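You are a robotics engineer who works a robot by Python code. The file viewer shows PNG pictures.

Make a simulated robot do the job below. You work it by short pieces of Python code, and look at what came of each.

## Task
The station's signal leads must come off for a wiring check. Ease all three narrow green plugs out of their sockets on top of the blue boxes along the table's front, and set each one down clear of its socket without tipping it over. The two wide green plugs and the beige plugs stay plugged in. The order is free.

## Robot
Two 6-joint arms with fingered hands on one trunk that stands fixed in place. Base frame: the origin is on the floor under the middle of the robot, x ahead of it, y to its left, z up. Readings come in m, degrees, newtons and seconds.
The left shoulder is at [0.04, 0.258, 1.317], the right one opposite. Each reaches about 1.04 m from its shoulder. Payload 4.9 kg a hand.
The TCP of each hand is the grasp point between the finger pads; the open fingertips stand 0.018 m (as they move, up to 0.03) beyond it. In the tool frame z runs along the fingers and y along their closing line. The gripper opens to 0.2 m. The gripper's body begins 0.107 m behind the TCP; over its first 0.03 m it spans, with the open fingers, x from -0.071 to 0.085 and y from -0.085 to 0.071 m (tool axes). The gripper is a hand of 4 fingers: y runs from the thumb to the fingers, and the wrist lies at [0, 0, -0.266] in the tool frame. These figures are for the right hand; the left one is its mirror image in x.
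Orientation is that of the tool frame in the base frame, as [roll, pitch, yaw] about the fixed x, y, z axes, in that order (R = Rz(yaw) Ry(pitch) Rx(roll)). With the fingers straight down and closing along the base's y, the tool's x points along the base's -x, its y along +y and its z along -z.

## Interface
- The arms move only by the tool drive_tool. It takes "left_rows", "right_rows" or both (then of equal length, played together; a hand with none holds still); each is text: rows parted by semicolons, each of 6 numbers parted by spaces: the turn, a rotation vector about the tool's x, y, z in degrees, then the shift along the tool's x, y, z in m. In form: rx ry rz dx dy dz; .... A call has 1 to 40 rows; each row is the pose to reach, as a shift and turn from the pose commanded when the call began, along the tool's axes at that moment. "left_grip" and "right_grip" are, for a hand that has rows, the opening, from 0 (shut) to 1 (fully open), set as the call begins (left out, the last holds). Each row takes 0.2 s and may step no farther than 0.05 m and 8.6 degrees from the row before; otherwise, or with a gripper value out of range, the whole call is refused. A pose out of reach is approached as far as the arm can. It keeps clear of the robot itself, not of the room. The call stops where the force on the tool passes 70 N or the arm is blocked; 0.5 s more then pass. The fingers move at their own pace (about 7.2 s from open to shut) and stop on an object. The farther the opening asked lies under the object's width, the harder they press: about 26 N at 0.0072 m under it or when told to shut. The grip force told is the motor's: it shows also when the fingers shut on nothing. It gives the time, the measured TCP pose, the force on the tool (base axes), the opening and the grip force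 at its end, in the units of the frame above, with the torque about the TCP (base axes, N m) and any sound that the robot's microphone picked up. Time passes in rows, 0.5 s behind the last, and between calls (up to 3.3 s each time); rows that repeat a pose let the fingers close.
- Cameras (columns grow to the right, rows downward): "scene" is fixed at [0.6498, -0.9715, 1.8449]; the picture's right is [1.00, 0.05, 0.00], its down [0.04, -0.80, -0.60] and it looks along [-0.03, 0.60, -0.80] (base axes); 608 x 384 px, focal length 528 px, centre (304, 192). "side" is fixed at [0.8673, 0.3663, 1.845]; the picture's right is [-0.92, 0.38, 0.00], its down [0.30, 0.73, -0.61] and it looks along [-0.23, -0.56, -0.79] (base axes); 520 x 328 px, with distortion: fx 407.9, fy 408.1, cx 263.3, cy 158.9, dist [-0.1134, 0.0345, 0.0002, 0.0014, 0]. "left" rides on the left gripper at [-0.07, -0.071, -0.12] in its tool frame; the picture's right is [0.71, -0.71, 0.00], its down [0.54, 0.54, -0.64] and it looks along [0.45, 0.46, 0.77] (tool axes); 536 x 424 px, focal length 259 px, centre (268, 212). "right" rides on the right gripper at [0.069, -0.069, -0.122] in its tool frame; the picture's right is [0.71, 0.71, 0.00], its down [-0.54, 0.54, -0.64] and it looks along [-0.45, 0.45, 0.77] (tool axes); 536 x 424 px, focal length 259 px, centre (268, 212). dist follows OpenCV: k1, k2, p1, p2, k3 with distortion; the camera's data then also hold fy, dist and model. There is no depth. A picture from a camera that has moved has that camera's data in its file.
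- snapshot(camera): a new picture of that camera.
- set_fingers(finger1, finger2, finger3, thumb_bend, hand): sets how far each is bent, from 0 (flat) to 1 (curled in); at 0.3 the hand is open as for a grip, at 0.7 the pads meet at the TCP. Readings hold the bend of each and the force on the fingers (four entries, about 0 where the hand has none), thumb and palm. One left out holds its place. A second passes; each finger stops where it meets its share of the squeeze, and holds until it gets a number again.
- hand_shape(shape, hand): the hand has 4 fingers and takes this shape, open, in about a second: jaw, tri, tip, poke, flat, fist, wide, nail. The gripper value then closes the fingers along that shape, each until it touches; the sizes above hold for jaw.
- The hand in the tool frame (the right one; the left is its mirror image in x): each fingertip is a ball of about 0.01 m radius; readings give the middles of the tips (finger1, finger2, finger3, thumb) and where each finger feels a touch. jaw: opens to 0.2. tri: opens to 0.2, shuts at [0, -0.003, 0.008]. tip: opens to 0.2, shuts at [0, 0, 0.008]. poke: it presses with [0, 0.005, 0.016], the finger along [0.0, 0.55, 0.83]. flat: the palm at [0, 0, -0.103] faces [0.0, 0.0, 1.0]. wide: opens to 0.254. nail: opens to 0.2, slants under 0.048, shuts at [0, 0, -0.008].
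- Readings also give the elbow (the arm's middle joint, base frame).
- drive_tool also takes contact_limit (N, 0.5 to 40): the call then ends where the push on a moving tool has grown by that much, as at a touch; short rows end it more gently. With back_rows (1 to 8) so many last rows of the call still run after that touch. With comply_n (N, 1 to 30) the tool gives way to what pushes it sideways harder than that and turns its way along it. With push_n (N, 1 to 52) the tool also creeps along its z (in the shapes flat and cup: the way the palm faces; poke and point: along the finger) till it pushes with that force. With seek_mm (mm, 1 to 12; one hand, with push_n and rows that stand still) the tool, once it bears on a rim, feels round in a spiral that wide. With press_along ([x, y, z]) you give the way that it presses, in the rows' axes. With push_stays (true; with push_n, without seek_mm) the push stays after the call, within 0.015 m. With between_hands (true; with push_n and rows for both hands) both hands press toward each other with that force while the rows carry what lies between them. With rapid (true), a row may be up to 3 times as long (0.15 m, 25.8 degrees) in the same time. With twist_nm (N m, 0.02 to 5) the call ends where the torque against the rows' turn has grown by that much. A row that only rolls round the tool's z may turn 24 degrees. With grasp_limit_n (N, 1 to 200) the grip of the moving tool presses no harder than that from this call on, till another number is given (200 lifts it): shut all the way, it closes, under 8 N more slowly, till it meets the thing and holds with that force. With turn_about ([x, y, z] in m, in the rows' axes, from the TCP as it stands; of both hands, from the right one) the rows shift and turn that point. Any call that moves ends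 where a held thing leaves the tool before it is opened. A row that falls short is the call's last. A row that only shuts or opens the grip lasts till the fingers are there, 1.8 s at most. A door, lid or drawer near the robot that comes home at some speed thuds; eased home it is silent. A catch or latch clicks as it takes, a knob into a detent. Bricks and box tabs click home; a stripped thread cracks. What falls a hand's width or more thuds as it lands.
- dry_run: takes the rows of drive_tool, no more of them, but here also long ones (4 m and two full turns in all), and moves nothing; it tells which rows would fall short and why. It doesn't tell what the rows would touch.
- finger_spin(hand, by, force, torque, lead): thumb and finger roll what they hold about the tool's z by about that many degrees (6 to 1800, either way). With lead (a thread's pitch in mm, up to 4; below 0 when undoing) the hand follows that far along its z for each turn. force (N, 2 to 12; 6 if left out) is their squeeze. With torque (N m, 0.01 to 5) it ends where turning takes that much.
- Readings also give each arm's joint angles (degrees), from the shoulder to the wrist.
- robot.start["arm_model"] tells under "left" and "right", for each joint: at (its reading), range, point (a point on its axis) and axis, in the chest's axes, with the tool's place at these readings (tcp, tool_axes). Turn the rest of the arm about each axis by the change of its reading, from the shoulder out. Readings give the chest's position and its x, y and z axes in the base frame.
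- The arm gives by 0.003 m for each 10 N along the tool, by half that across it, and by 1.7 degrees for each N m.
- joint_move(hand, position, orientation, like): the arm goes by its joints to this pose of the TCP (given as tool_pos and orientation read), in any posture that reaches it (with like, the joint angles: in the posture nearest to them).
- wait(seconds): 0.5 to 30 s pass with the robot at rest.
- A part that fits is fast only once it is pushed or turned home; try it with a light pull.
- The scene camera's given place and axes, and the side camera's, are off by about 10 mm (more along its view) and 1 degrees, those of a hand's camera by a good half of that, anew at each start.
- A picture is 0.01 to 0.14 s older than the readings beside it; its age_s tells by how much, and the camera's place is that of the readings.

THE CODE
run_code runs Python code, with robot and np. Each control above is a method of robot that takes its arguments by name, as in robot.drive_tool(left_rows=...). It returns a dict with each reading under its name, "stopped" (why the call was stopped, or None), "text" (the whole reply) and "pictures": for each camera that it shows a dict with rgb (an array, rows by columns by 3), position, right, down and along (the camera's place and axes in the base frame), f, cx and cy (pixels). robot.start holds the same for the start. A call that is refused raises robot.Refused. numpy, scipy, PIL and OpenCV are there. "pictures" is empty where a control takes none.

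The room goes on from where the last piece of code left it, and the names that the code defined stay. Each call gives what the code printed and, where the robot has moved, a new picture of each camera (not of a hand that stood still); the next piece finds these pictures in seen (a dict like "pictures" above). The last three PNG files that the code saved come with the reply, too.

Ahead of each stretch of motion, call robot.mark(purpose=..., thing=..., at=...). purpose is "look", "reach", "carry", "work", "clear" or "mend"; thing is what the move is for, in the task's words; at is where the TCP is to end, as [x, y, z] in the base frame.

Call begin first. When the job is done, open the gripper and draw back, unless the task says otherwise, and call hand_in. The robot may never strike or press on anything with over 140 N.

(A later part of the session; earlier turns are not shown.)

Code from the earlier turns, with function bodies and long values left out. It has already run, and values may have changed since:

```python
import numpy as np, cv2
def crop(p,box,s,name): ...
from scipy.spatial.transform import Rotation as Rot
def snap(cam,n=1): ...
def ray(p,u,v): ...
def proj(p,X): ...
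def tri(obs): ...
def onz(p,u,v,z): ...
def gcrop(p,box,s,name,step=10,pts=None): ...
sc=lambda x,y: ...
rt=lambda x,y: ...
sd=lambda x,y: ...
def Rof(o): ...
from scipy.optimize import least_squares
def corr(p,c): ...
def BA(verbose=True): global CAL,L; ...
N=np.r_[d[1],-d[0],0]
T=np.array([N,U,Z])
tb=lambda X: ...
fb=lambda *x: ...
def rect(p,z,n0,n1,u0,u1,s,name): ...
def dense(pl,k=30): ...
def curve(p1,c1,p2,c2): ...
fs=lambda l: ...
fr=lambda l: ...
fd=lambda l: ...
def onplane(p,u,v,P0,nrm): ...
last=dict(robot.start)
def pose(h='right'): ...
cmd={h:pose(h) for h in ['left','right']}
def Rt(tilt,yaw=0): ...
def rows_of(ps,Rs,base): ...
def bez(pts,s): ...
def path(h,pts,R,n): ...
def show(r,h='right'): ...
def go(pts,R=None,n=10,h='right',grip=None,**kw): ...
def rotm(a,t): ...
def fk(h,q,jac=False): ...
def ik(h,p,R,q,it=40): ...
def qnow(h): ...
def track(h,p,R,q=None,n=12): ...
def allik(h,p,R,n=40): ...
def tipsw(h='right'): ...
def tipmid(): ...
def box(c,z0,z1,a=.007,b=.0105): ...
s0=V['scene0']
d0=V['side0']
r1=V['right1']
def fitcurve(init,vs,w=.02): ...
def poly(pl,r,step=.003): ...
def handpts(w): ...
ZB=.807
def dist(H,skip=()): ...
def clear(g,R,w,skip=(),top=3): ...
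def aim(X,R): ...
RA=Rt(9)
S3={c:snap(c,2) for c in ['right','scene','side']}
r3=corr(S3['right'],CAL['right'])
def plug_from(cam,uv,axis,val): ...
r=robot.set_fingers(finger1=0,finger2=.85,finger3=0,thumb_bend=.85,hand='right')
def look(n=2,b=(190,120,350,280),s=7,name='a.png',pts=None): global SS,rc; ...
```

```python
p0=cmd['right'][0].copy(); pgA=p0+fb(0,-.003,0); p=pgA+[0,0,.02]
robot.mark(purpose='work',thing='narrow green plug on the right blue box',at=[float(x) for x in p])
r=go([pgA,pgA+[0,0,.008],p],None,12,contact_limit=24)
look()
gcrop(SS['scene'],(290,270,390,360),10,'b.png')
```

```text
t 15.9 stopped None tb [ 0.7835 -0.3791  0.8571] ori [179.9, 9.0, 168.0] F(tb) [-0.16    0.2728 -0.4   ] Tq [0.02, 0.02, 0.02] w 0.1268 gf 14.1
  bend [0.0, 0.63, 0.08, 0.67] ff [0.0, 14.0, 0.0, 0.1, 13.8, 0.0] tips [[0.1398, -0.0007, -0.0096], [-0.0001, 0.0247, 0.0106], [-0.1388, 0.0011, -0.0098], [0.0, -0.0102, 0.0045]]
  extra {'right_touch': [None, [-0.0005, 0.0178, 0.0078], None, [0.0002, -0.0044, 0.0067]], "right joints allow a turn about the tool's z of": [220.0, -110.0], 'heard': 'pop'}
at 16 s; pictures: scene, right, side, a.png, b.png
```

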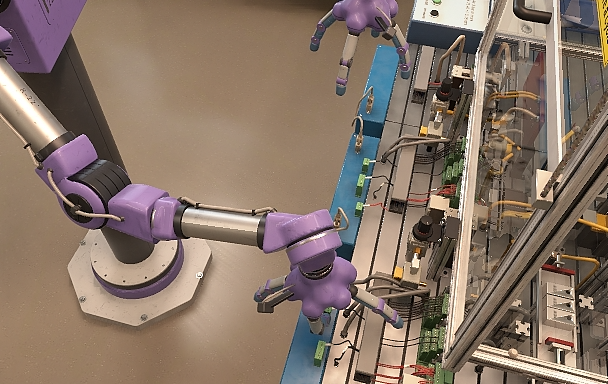

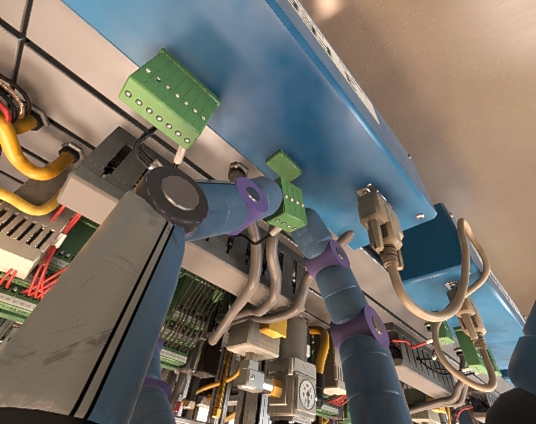

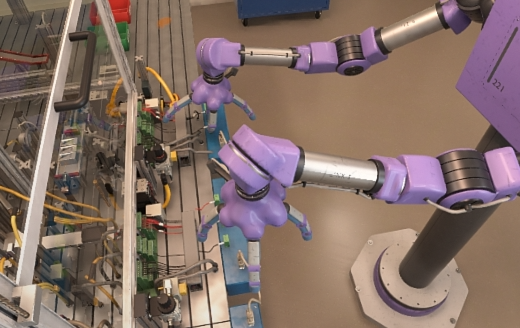

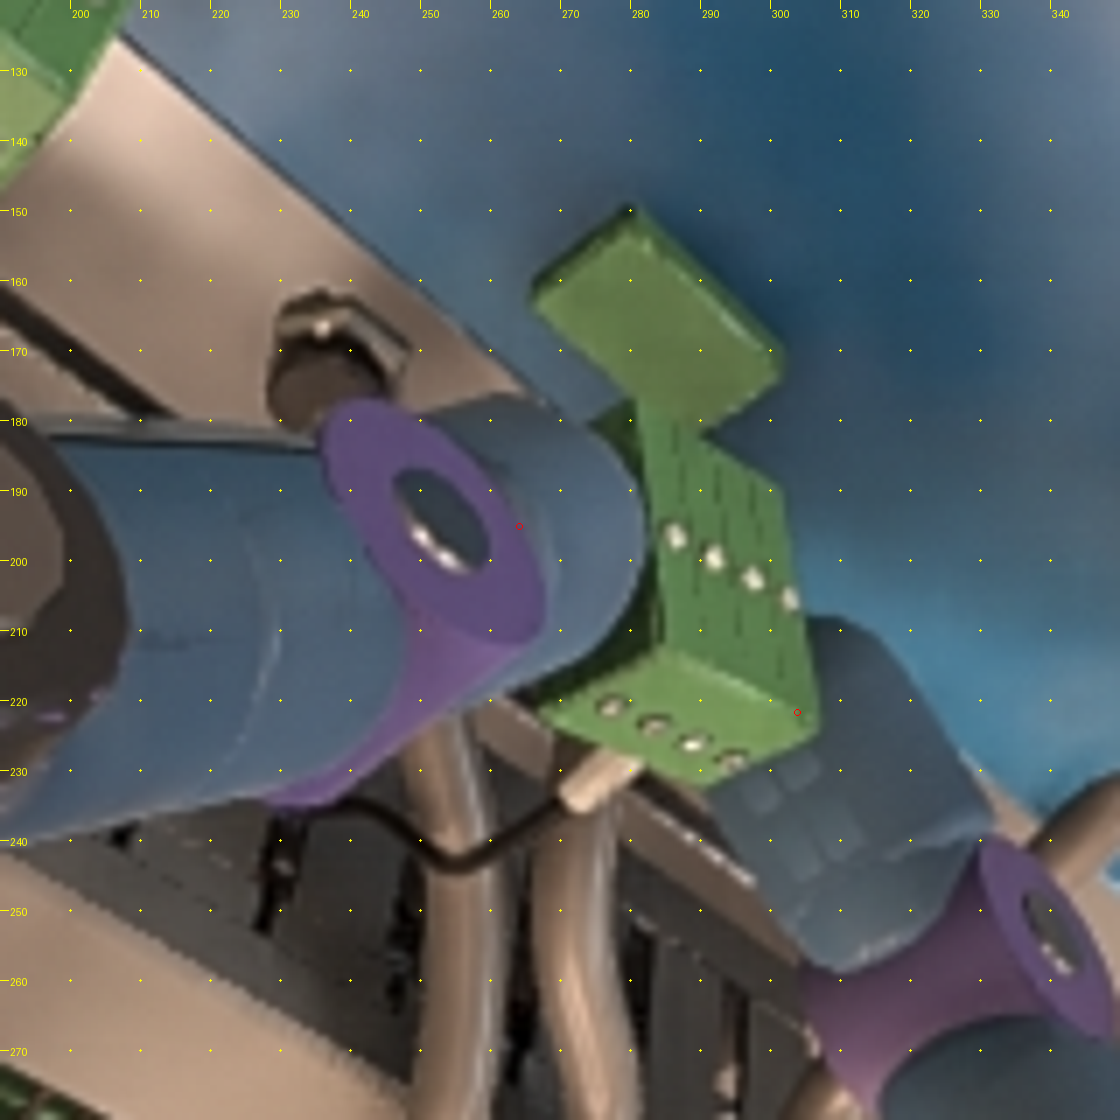

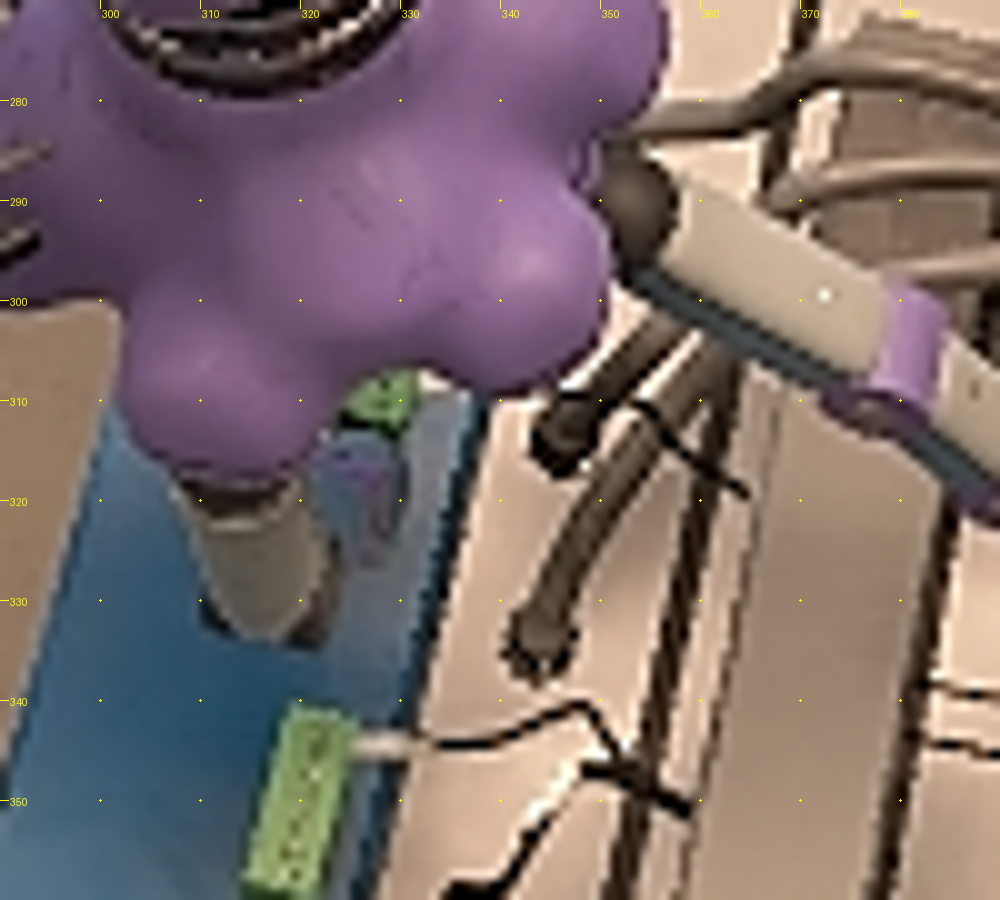

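```python
top3=[(263.8,207),(270.5,212.3),(276.3,217.2),(282.5,222)]; fr3=[(276.6,185.3),(283,190.7),(289,195.8),(294.7,200.7)]; co3=[(270.5,197),(296,218),(279,228),(253.3,208)]
us=np.array([-1.5,-.5,.5,1.5])*.00508
def model(m): 
    n0,z0,a,b=m
    return np.array([[n0,u,.0002] for u in us]+[[-a,u,z0] for u in us]+[[-a,-b,0],[-a,b,0],[a,b,0],[a,-b,0]])
s=least_squares(lambda x:(proj(r3,(model(x[3:])+x[:3])@T)-np.array(top3+fr3+co3)).ravel(),[.785,-.377,.84,.003,-.012,.007,.0105],x_scale=.001)
print(s.x,np.abs(s.fun).max()); PM=model(s.x[3:])
def pnp(cam,idx,uv,c0,rv0=(0,0,0)):
    f=lambda x:(proj(cam,(Rot.from_rotvec(x[3:]).apply(PM[idx])+x[:3])@T)-np.array(uv)).ravel()
    s=least_squares(f,np.r_[c0,rv0],x_scale=[.001]*3+[.05]*3);print('top',s.x[:3],'rot(n,u,z)',np.degrees(s.x[3:]),'err',np.abs(s.fun).max());return s.x
x=pnp(rc,[0,1,2,3,4,5,6,7,8,9,11],[(277.2,220.8),(283.4,223.5),(289,226),(294.7,228.6),(286.3,196.5),(292,199.5),(297.5,202.5),(302.7,205.3),(284.8,212),(307.3,223.8),(266.5,221)],[.785,-.37,.86])
old=SS['right']['rgb'].astype(float)
look(); print('change',np.abs(SS['right']['rgb'][180:235,265:310]-old[180:235,265:310]).mean())
```

```text
[ 0.7865 -0.3751  0.8395  0.0014 -0.0119  0.0068  0.0104] 0.7825405495288464
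top [ 0.7864 -0.3673  0.8563] rot(n,u,z) [-15.372    2.1315  -0.9026] err 0.8613115195209673
change 0.6222222222222222
at 16 s; pictures: a.png
```

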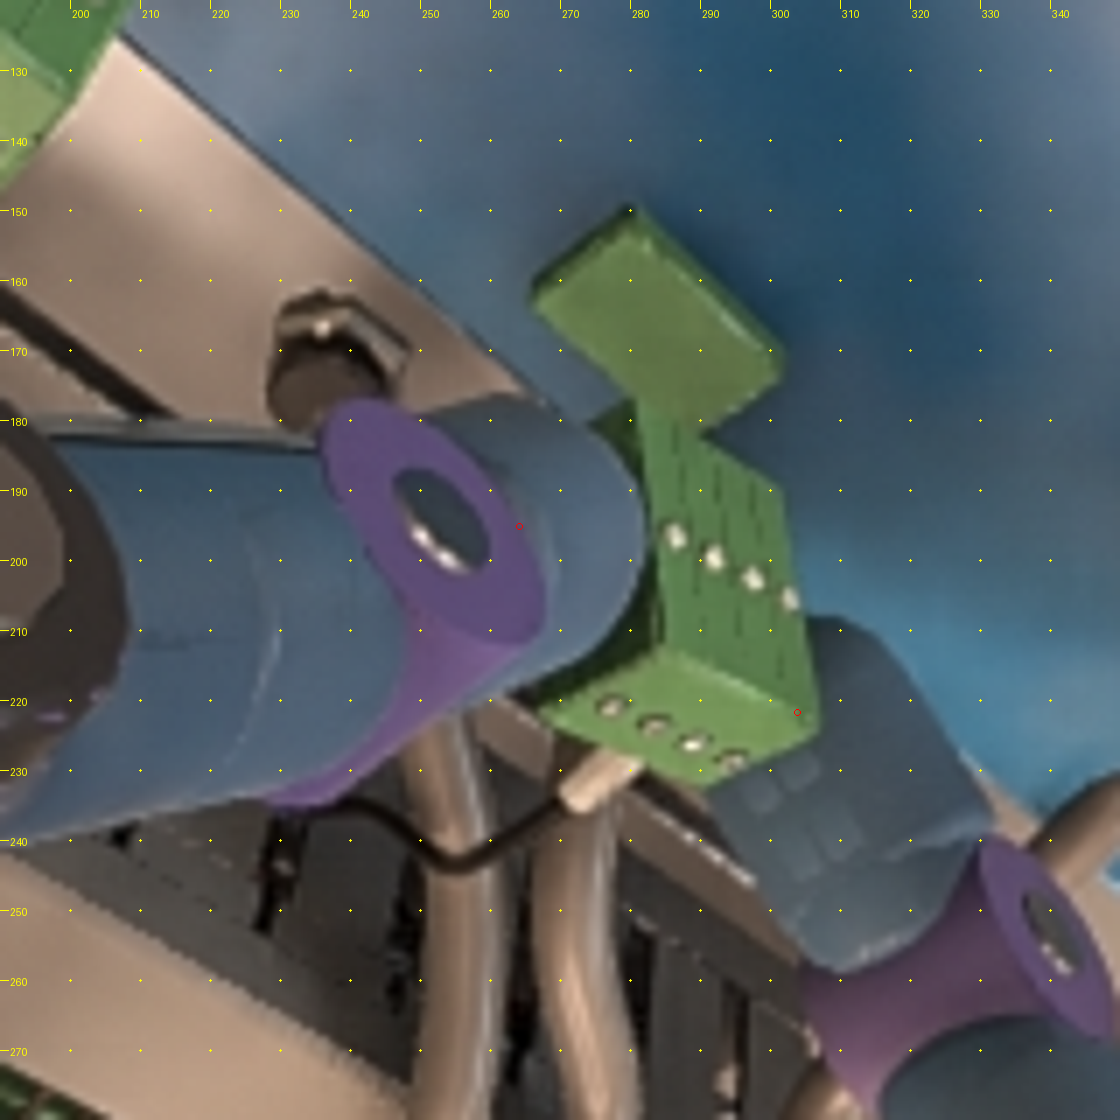

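```python
x3=np.r_[s.x[:3],0,0,0]
fe=tb(tri([(r3,262.5,232.5),(s0,339,313.5),(d0,204,129.6),(r1,266.3,177.7)])[0]);print('ferrule end rel',fe-tb(L['A']))
fe3=tb(onplane(r3,262.5,232.5,fb(x3[:3]+(fe-tb(L['A']))),N))-x3[:3];print(fe3)
print('rigid pred',proj(rc,fb(Rot.from_rotvec(x[3:]).apply(fe3)+x[:3])),'seen (271.3,234)')
def Rr(R,an=0,au=0,az=0): return Rot.from_rotvec(np.radians(fb(an,au,az))).as_matrix()@R
Rs_=Rr(RA,14,0)
for g in ([.789,-.343,.827],[.79,-.338,.827],[.79,-.333,.827]):
    print(g,clear(np.array(g)-[0,.006,0],Rs_,.032,'A',4))
gcrop(SS['right'],(200,190,320,270),9,'a.png')
gcrop(SS['side'],(175,100,235,150),16,'b.png')
```

```text
ferrule end rel [ 0.0221  0.0118 -0.0039]
[ 0.0221  0.0107 -0.0044]
rigid pred [[272.6157 234.8558]] seen (271.3,234)
[0.789, -0.343, 0.827] [(3.2, 'th', 'box3'), (4.7, 'th', 'W1'), (11.1, 'f2', 'cabB'), (11.5, 'f2', 'be3t')]
[0.79, -0.338, 0.827] [(3.2, 'th', 'box3'), (8.2, 'th', 'W1'), (12.5, 'f2', 'be3t'), (12.7, 'f2', 'cabB')]
[0.79, -0.333, 0.827] [(3.2, 'th', 'box3'), (9.4, 'f2', 'hA3'), (11.7, 'th', 'W1'), (12.5, 'f2', 'be3t')]
at 16 s; pictures: a.png, b.png
```

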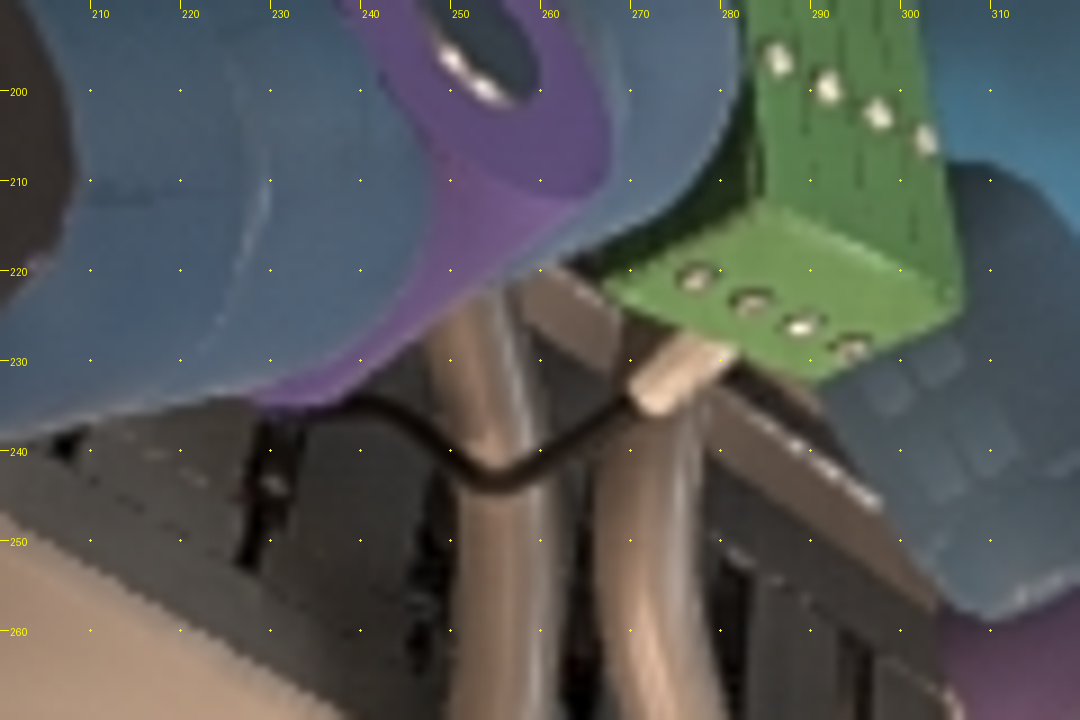

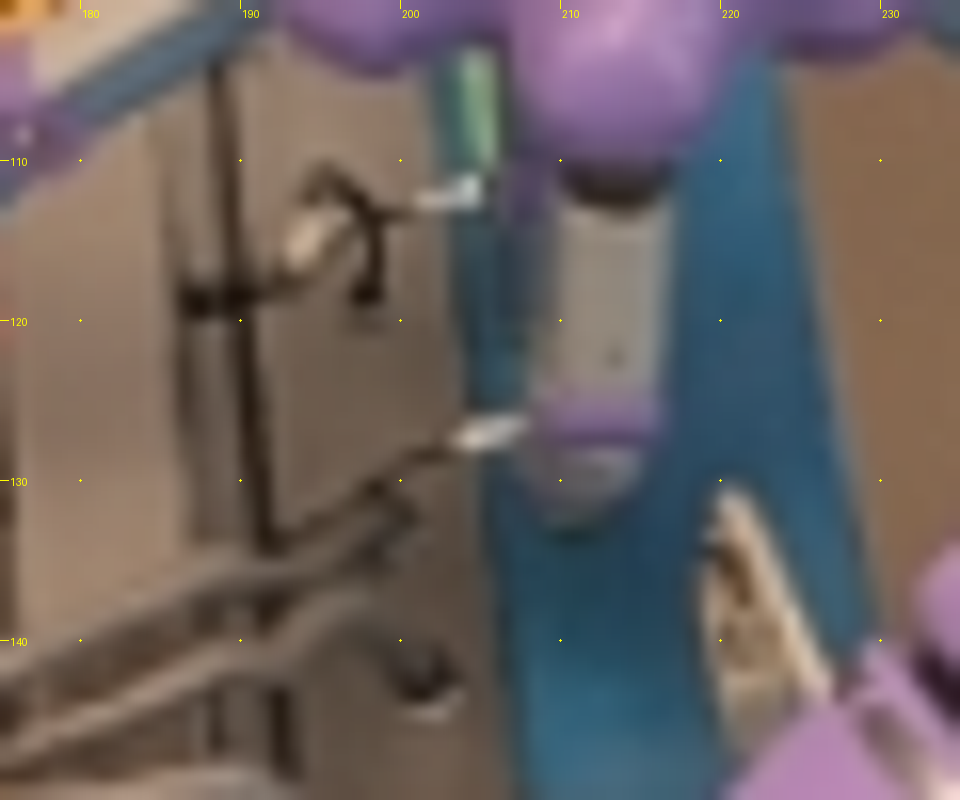

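```python
def carry_pose(x,top):
    # commanded pose that brings the held plug (pose x in table axes) upright with its top at 'top'
    dR=T.T@Rot.from_rotvec(x[3:]).as_matrix().T@T; p,R=pose(); off=p-cmd['right'][0]
    return fb(top)+dR@(p-fb(x[:3]))-off, dR@cmd['right'][1]
p,Rn=carry_pose(x*np.array([1,1,1,.95,.7,0]),[.7895,-.333,.8415])
print(tb(p),track('right',p,Rn))
robot.mark(purpose='carry',thing='narrow green plug on the right blue box',at=[float(v) for v in p-[0,0,.005]])
r=go([p+[0,0,.012],p],Rn,12,contact_limit=4)
look()
gcrop(SS['scene'],(290,265,390,355),10,'b.png')
gcrop(SS['side'],(175,100,245,160),14,'c.png')
```

```text
[ 0.7861 -0.3451  0.8404] (array([  35.2848,   29.3805,   59.2523,   72.3468, -106.103 ,  -57.2263]), np.float64(9.143396736279133e-05), np.float64(50.42205183432657))
t 18.9 stopped None tb [ 0.7866 -0.3459  0.8395] ori [165.0, 9.8, 165.7] F(tb) [ 0.0736 -1.3132  0.3   ] Tq [-0.01, -0.05, -0.03] w 0.1265 gf 15.1
  bend [0.0, 0.63, 0.08, 0.68] ff [0.1, 14.2, 0.0, 0.1, 15.3, 0.0] tips [[0.1398, -0.0007, -0.0096], [-0.0034, 0.0254, 0.0114], [-0.1388, 0.0011, -0.0098], [-0.0005, -0.0064, 0.0018]]
  extra {'right_touch': [None, [-0.002, 0.0199, 0.0086], None, [-0.0017, -0.0013, 0.0049]], "right joints allow a turn about the tool's z of": [230.0, -110.0]}
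at 19 s; pictures: scene, right, side, a.png, b.png, c.png
```

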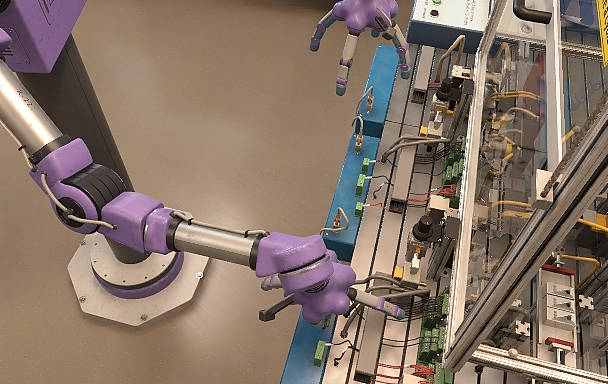

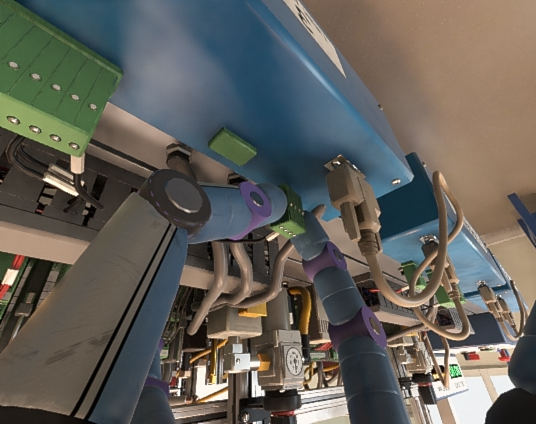

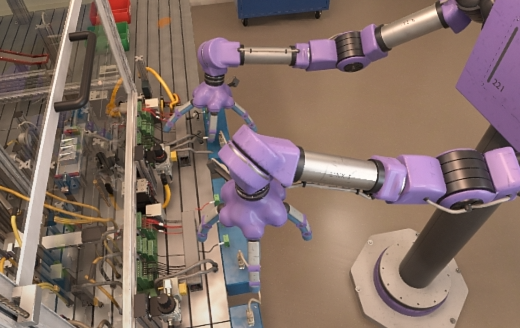

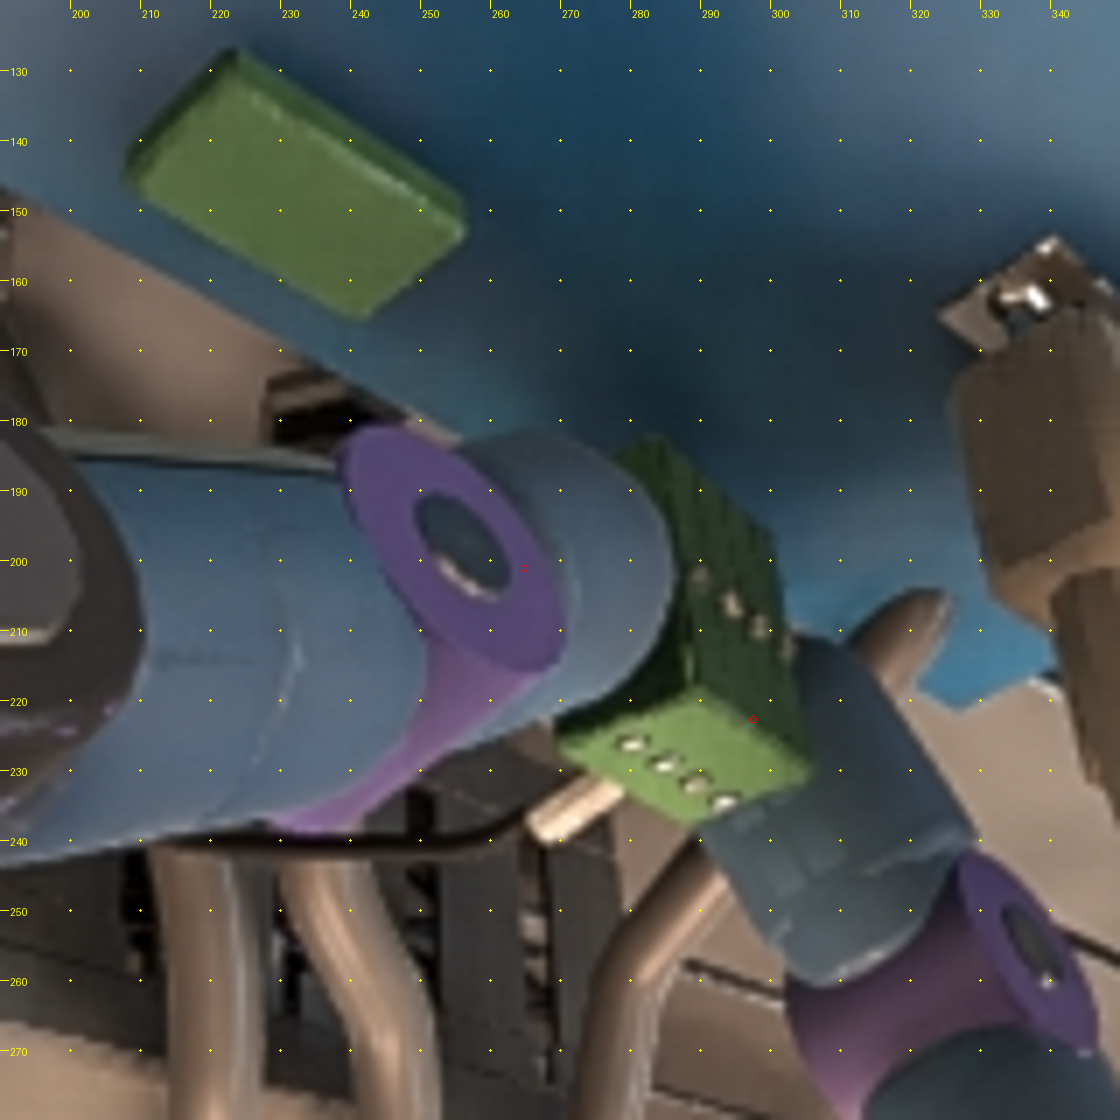

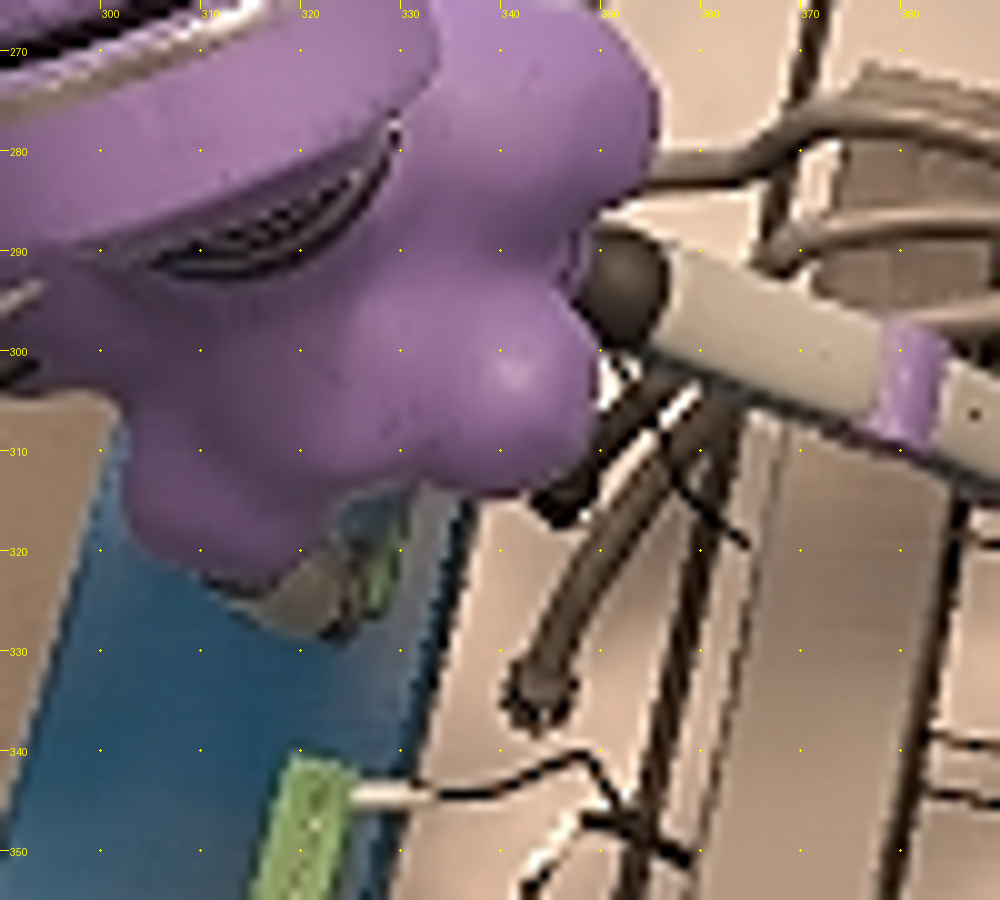

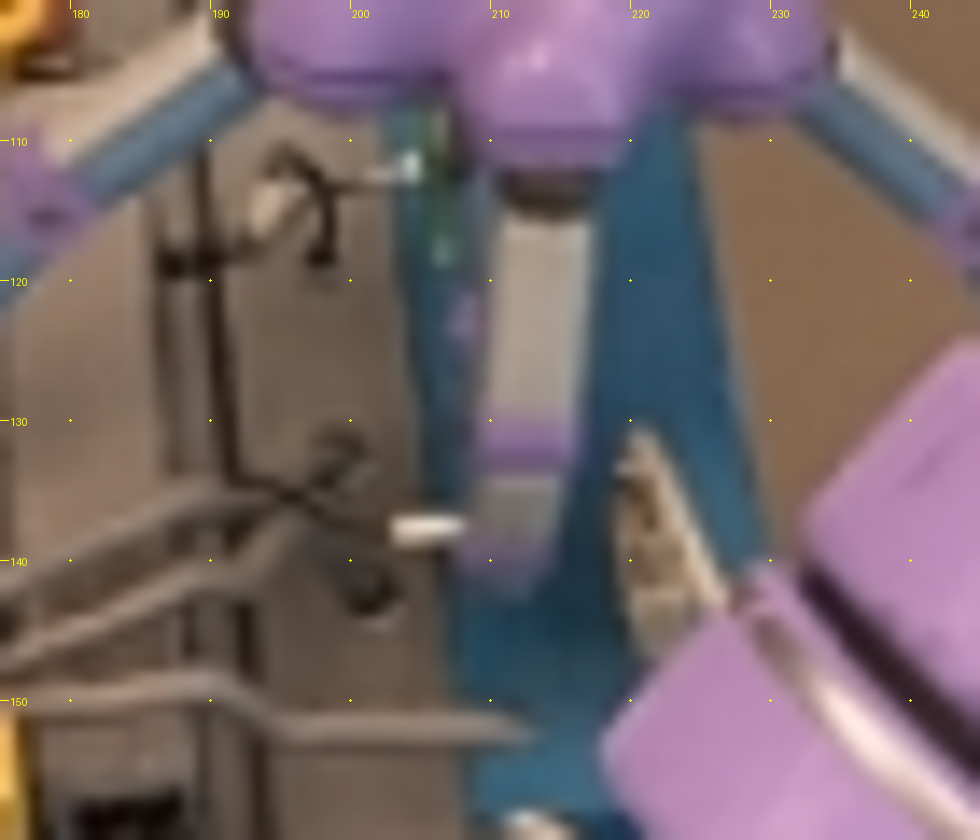

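```python
PM=np.vstack([PM[:12],[[-.0068,-.0104,-.026],[-.0068,.0104,-.026]]])
x=pnp(rc,[0,1,2,3,4,5,6,7,8,9,11],[(280.3,226.1),(285,229.2),(289.5,232),(293.7,234.7),(290,202.3),(294.6,206.2),(298.6,209.3),(302.3,212.5),(289.2,218),(306.3,230),(269.3,224.7)],[.79,-.333,.84])
print(proj(rc,(Rot.from_rotvec(x[3:]).apply(PM[12:])+x[:3])@T))
print('socket',[tb(onz(rc,*uv,.8125)) for uv in [(223.5,131.5),(256.8,152.5),(241.5,166),(208.5,147)]])
print('box edge',[tb(onz(rc,*uv,.809)) for uv in [(190,146.5),(250,180)]])
print([tb(t) for t in tipsw()])
gcrop(SS['right'],(255,170,325,250),14,'a.png',pts=proj(rc,(Rot.from_rotvec(x[3:]).apply(PM)+x[:3])@T))
```

```text
top [ 0.7918 -0.3282  0.8433] rot(n,u,z) [ -0.7886   0.324  -10.025 ] err 1.4556940017926934
[[284.9542 181.2562]
 [301.621  196.3752]]
socket [array([ 0.7807, -0.3852,  0.8125]), array([ 0.7803, -0.363 ,  0.8125]), array([ 0.794 , -0.3625,  0.8125]), array([ 0.7942, -0.385 ,  0.8125])]
box edge [array([ 0.8033, -0.3909,  0.809 ]), array([ 0.8035, -0.3476,  0.809 ])]
[array([ 0.6473, -0.3433,  0.8247]), array([ 0.7918, -0.3186,  0.8357]), array([ 0.9215, -0.3529,  0.8727]), array([ 0.7874, -0.3516,  0.8362])]
at 19 s; pictures: a.png
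```

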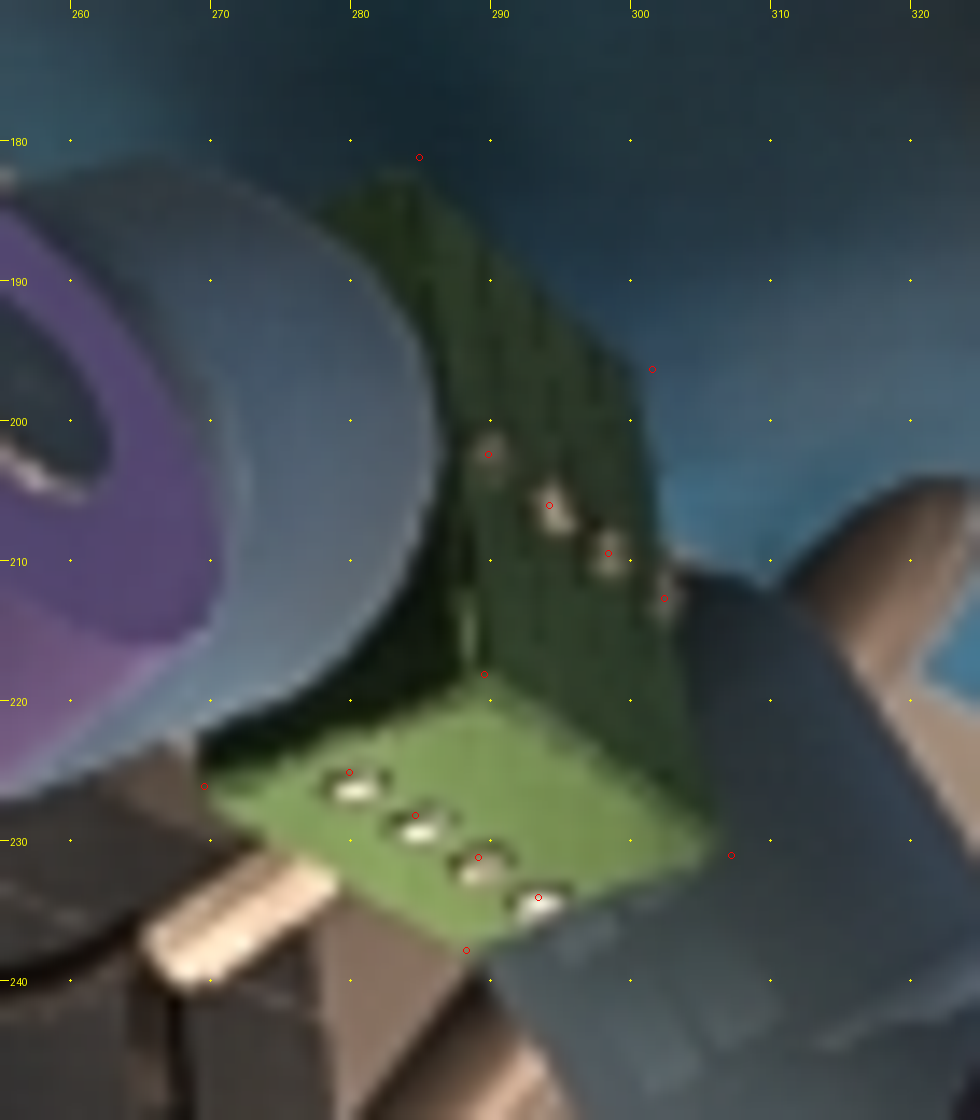

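```python
p=cmd['right'][0]+fb(-.002,0,-.011)
robot.mark(purpose='carry',thing='narrow green plug on the right blue box',at=[float(v) for v in p+[0,0,.003]])
r=go([p+[0,0,.008],p+[0,0,.004],p],None,10,contact_limit=2.5)
print([tb(t) for t in tipsw()])
look(b=(235,150,345,260),s=10)
```

```text
t 21.8 stopped stopped in row 10 (right hand): the force on the tool changed by as much as was asked; the commanded pose now lies on the row's line, as far along as the tool got tb [ 0.7853 -0.3434  0.8299] ori [165.0, 9.8, 165.6] F(tb) [ 0.8355 -1.0497 -0.3   ] Tq [0.03, -0.01, -0.08] w 0.1261 gf 15.9
  bend [0.0, 0.62, 0.08, 0.68] ff [0.1, 15.2, 0.0, 0.0, 16.0, 0.1] tips [[0.1398, -0.0007, -0.0096], [-0.0029, 0.0272, 0.0116], [-0.1388, 0.0011, -0.0098], [0.0004, -0.0061, 0.0013]]
  extra {'right_touch': [None, [-0.0028, 0.0201, 0.0091], None, [-0.001, -0.0011, 0.0045]], "right joints allow a turn about the tool's z of": [230.0, -110.0], 'stopped in row 10 (right hand)': "the force on the tool changed by as much as was asked; the commanded pose now lies on the row's line, as far along as the tool got"}
[array([ 0.6459, -0.3406,  0.8151]), array([ 0.7901, -0.3143,  0.8263]), array([ 0.9202, -0.3507,  0.8631]), array([ 0.7851, -0.349 ,  0.827 ])]
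at 22 s; pictures: scene, right, side, a.png
```

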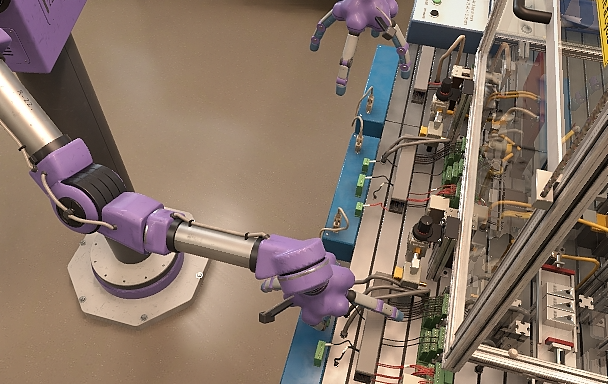

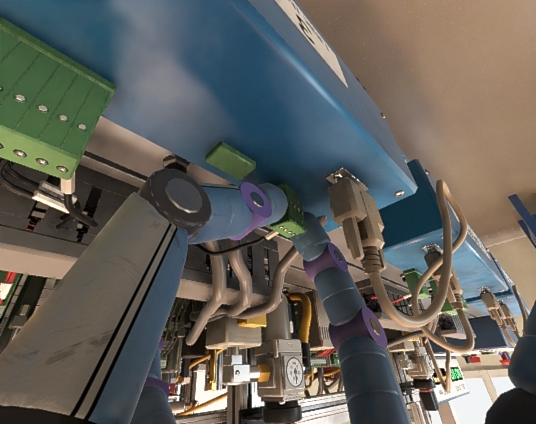

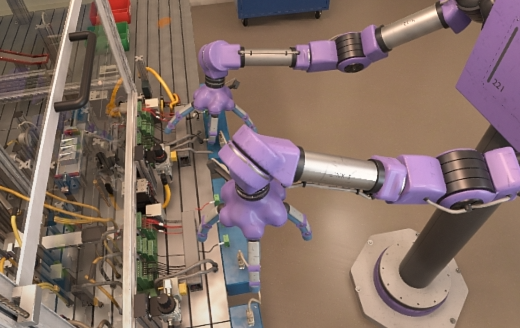

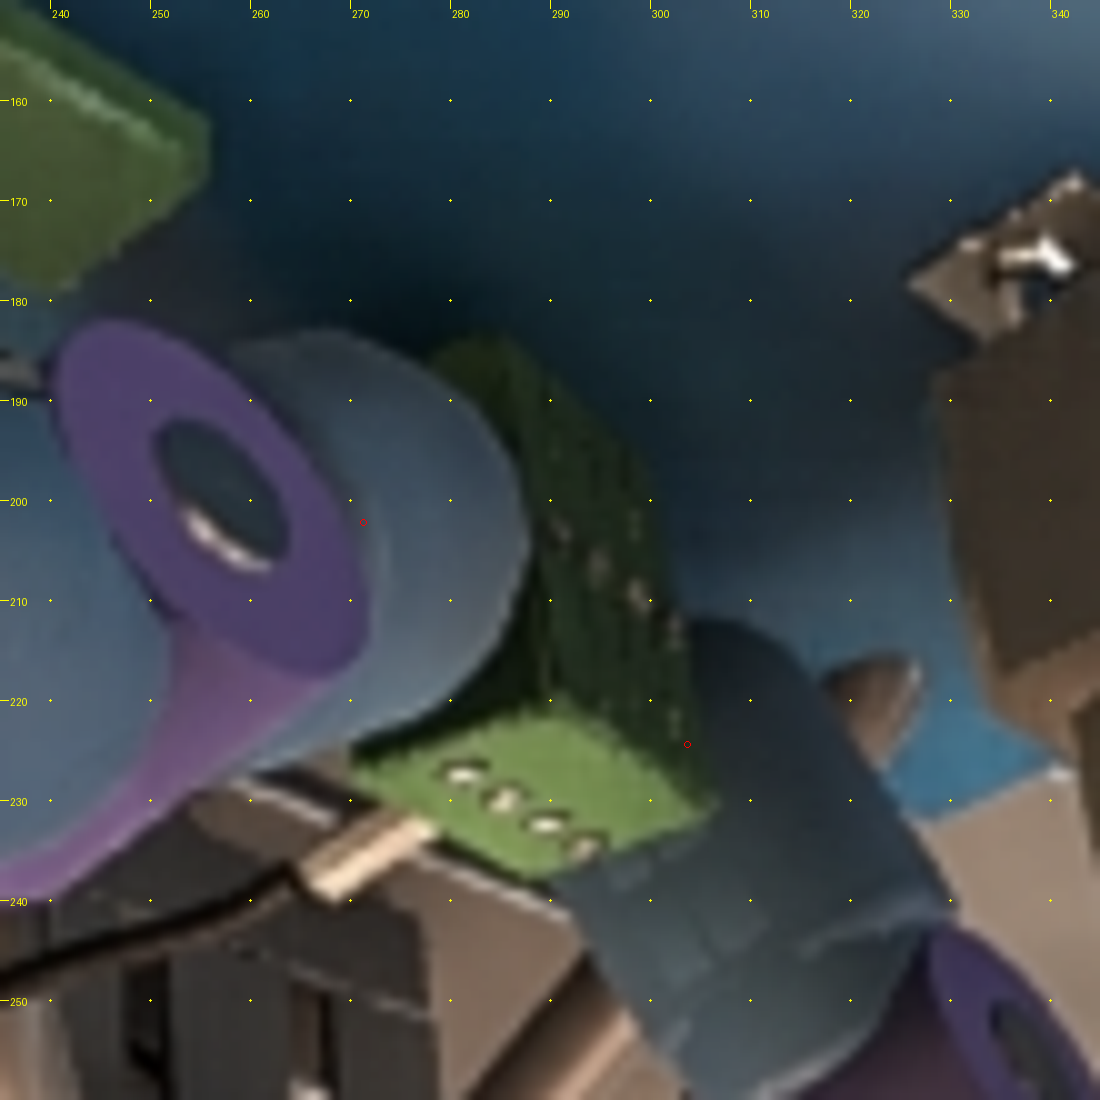

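```python
r=robot.wait(seconds=1.0); last.update(r); show(r); print(tb(r['right_mean force']))
look(b=(170,150,345,280),s=7)
gcrop(SS['side'],(175,100,245,160),14,'c.png')
```

```text
t 22.8 stopped None tb [ 0.7853 -0.3434  0.8299] ori [165.0, 9.8, 165.6] F(tb) [ 1.4996 -0.8069  1.2   ] Tq [0.0, 0.0, -0.06] w 0.1261 gf 15.9
  bend [0.0, 0.62, 0.08, 0.68] ff [0.0, 15.2, 0.1, 0.1, 16.0, 0.0] tips [[0.1398, -0.0007, -0.0096], [-0.0029, 0.0272, 0.0116], [-0.1388, 0.0011, -0.0098], [0.0004, -0.0061, 0.0013]]
  extra {'left_mean force': [-0.24, -0.1, -0.09], 'right_mean force': [0.53, -1.26, 0.39], 'right_touch': [None, [-0.0026, 0.0212, 0.0093], None, [-0.0008, -0.0004, 0.0038]]}
[ 0.7795 -1.1229  0.39  ]
at 23 s; pictures: scene, side, a.png, c.png
```

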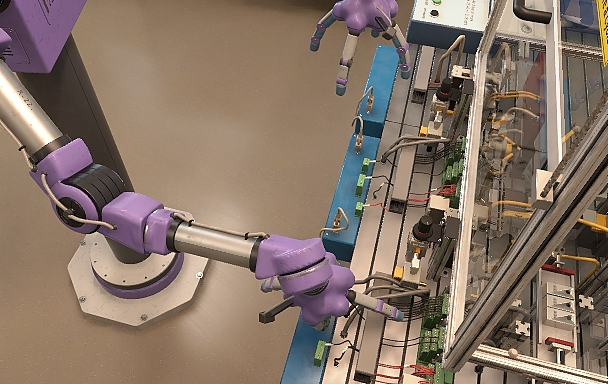

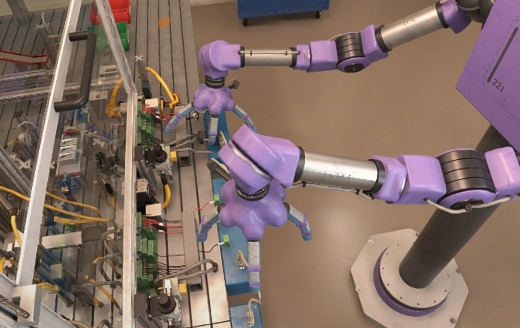

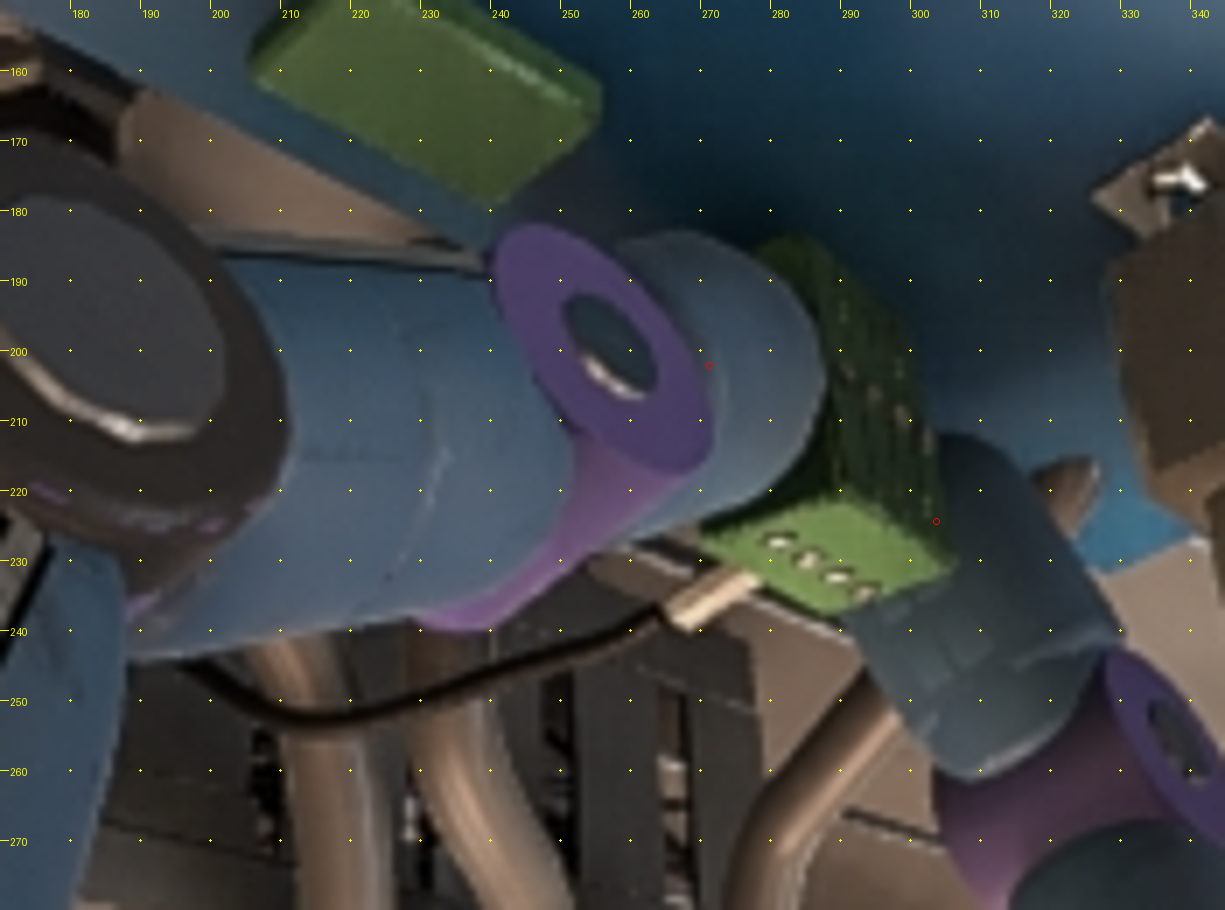

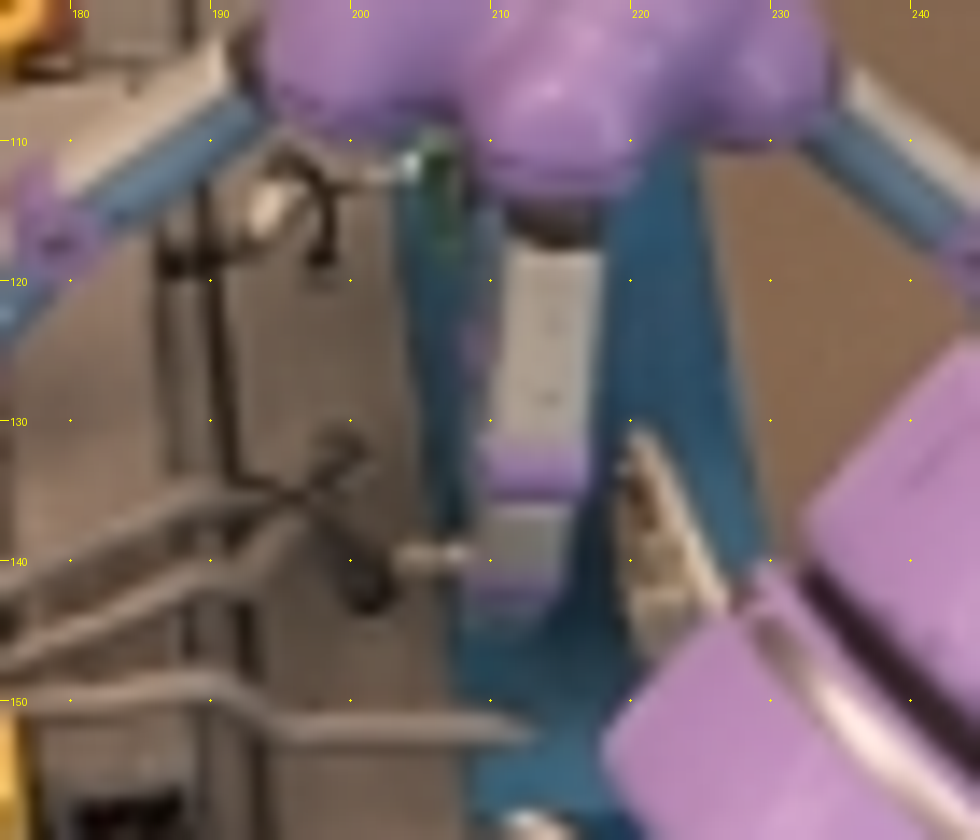

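```python
leadA=np.array([[.8069,-.3663,.8355],[.8133,-.3648,.8369],[.8206,-.3604,.8377],[.8287,-.354,.8386],[.8348,-.3522,.8355],[.8446,-.356,.828],[.8544,-.3576,.8231],[.8593,-.3587,.8214]])
leadA=fitcurve(leadA,[(s0,[(339,313.5),(344,313.3),(351,310),(354,310.5),(358,315),(364.5,319.5)]),(r3,[(261.5,233),(257,238),(253,246),(251,257),(248.5,261),(245,259),(239,253),(230,251),(222,252.5)]),(r1,[(265.5,178),(259,186),(257,200),(254,201),(246,195.5),(238,195.5)])]);print(leadA)
gcrop(SS['right'],(150,190,320,280),7,'a.png',pts=proj(rc,leadA@T))
sdc=corr(SS['side'],CAL['side']);scc=corr(SS['scene'],CAL['scene'])
SS['side']=snap('side',8);SS['scene']=snap('scene',6)
gcrop(SS['side'],(180,120,220,150),28,'b.png',step=5,pts=proj(sdc,leadA@T))
gcrop(SS['scene'],(335,290,380,330),24,'c.png',step=5,pts=proj(scc,leadA@T))
print(tb(tri([(rc,265.5,238),(sdc,203,140)])[0]))
```

```text
rms 0.3023794152024492
[[ 0.8078 -0.3659  0.8369]
 [ 0.8132 -0.3644  0.8371]
 [ 0.8208 -0.3602  0.8364]
 [ 0.8278 -0.3552  0.8372]
 [ 0.8336 -0.3513  0.8351]
 [ 0.8434 -0.3552  0.8306]
 [ 0.8527 -0.358   0.8263]
 [ 0.8539 -0.3576  0.8256]]
[ 0.8143 -0.325   0.8294]
at 23 s; pictures: a.png, b.png, c.png
```

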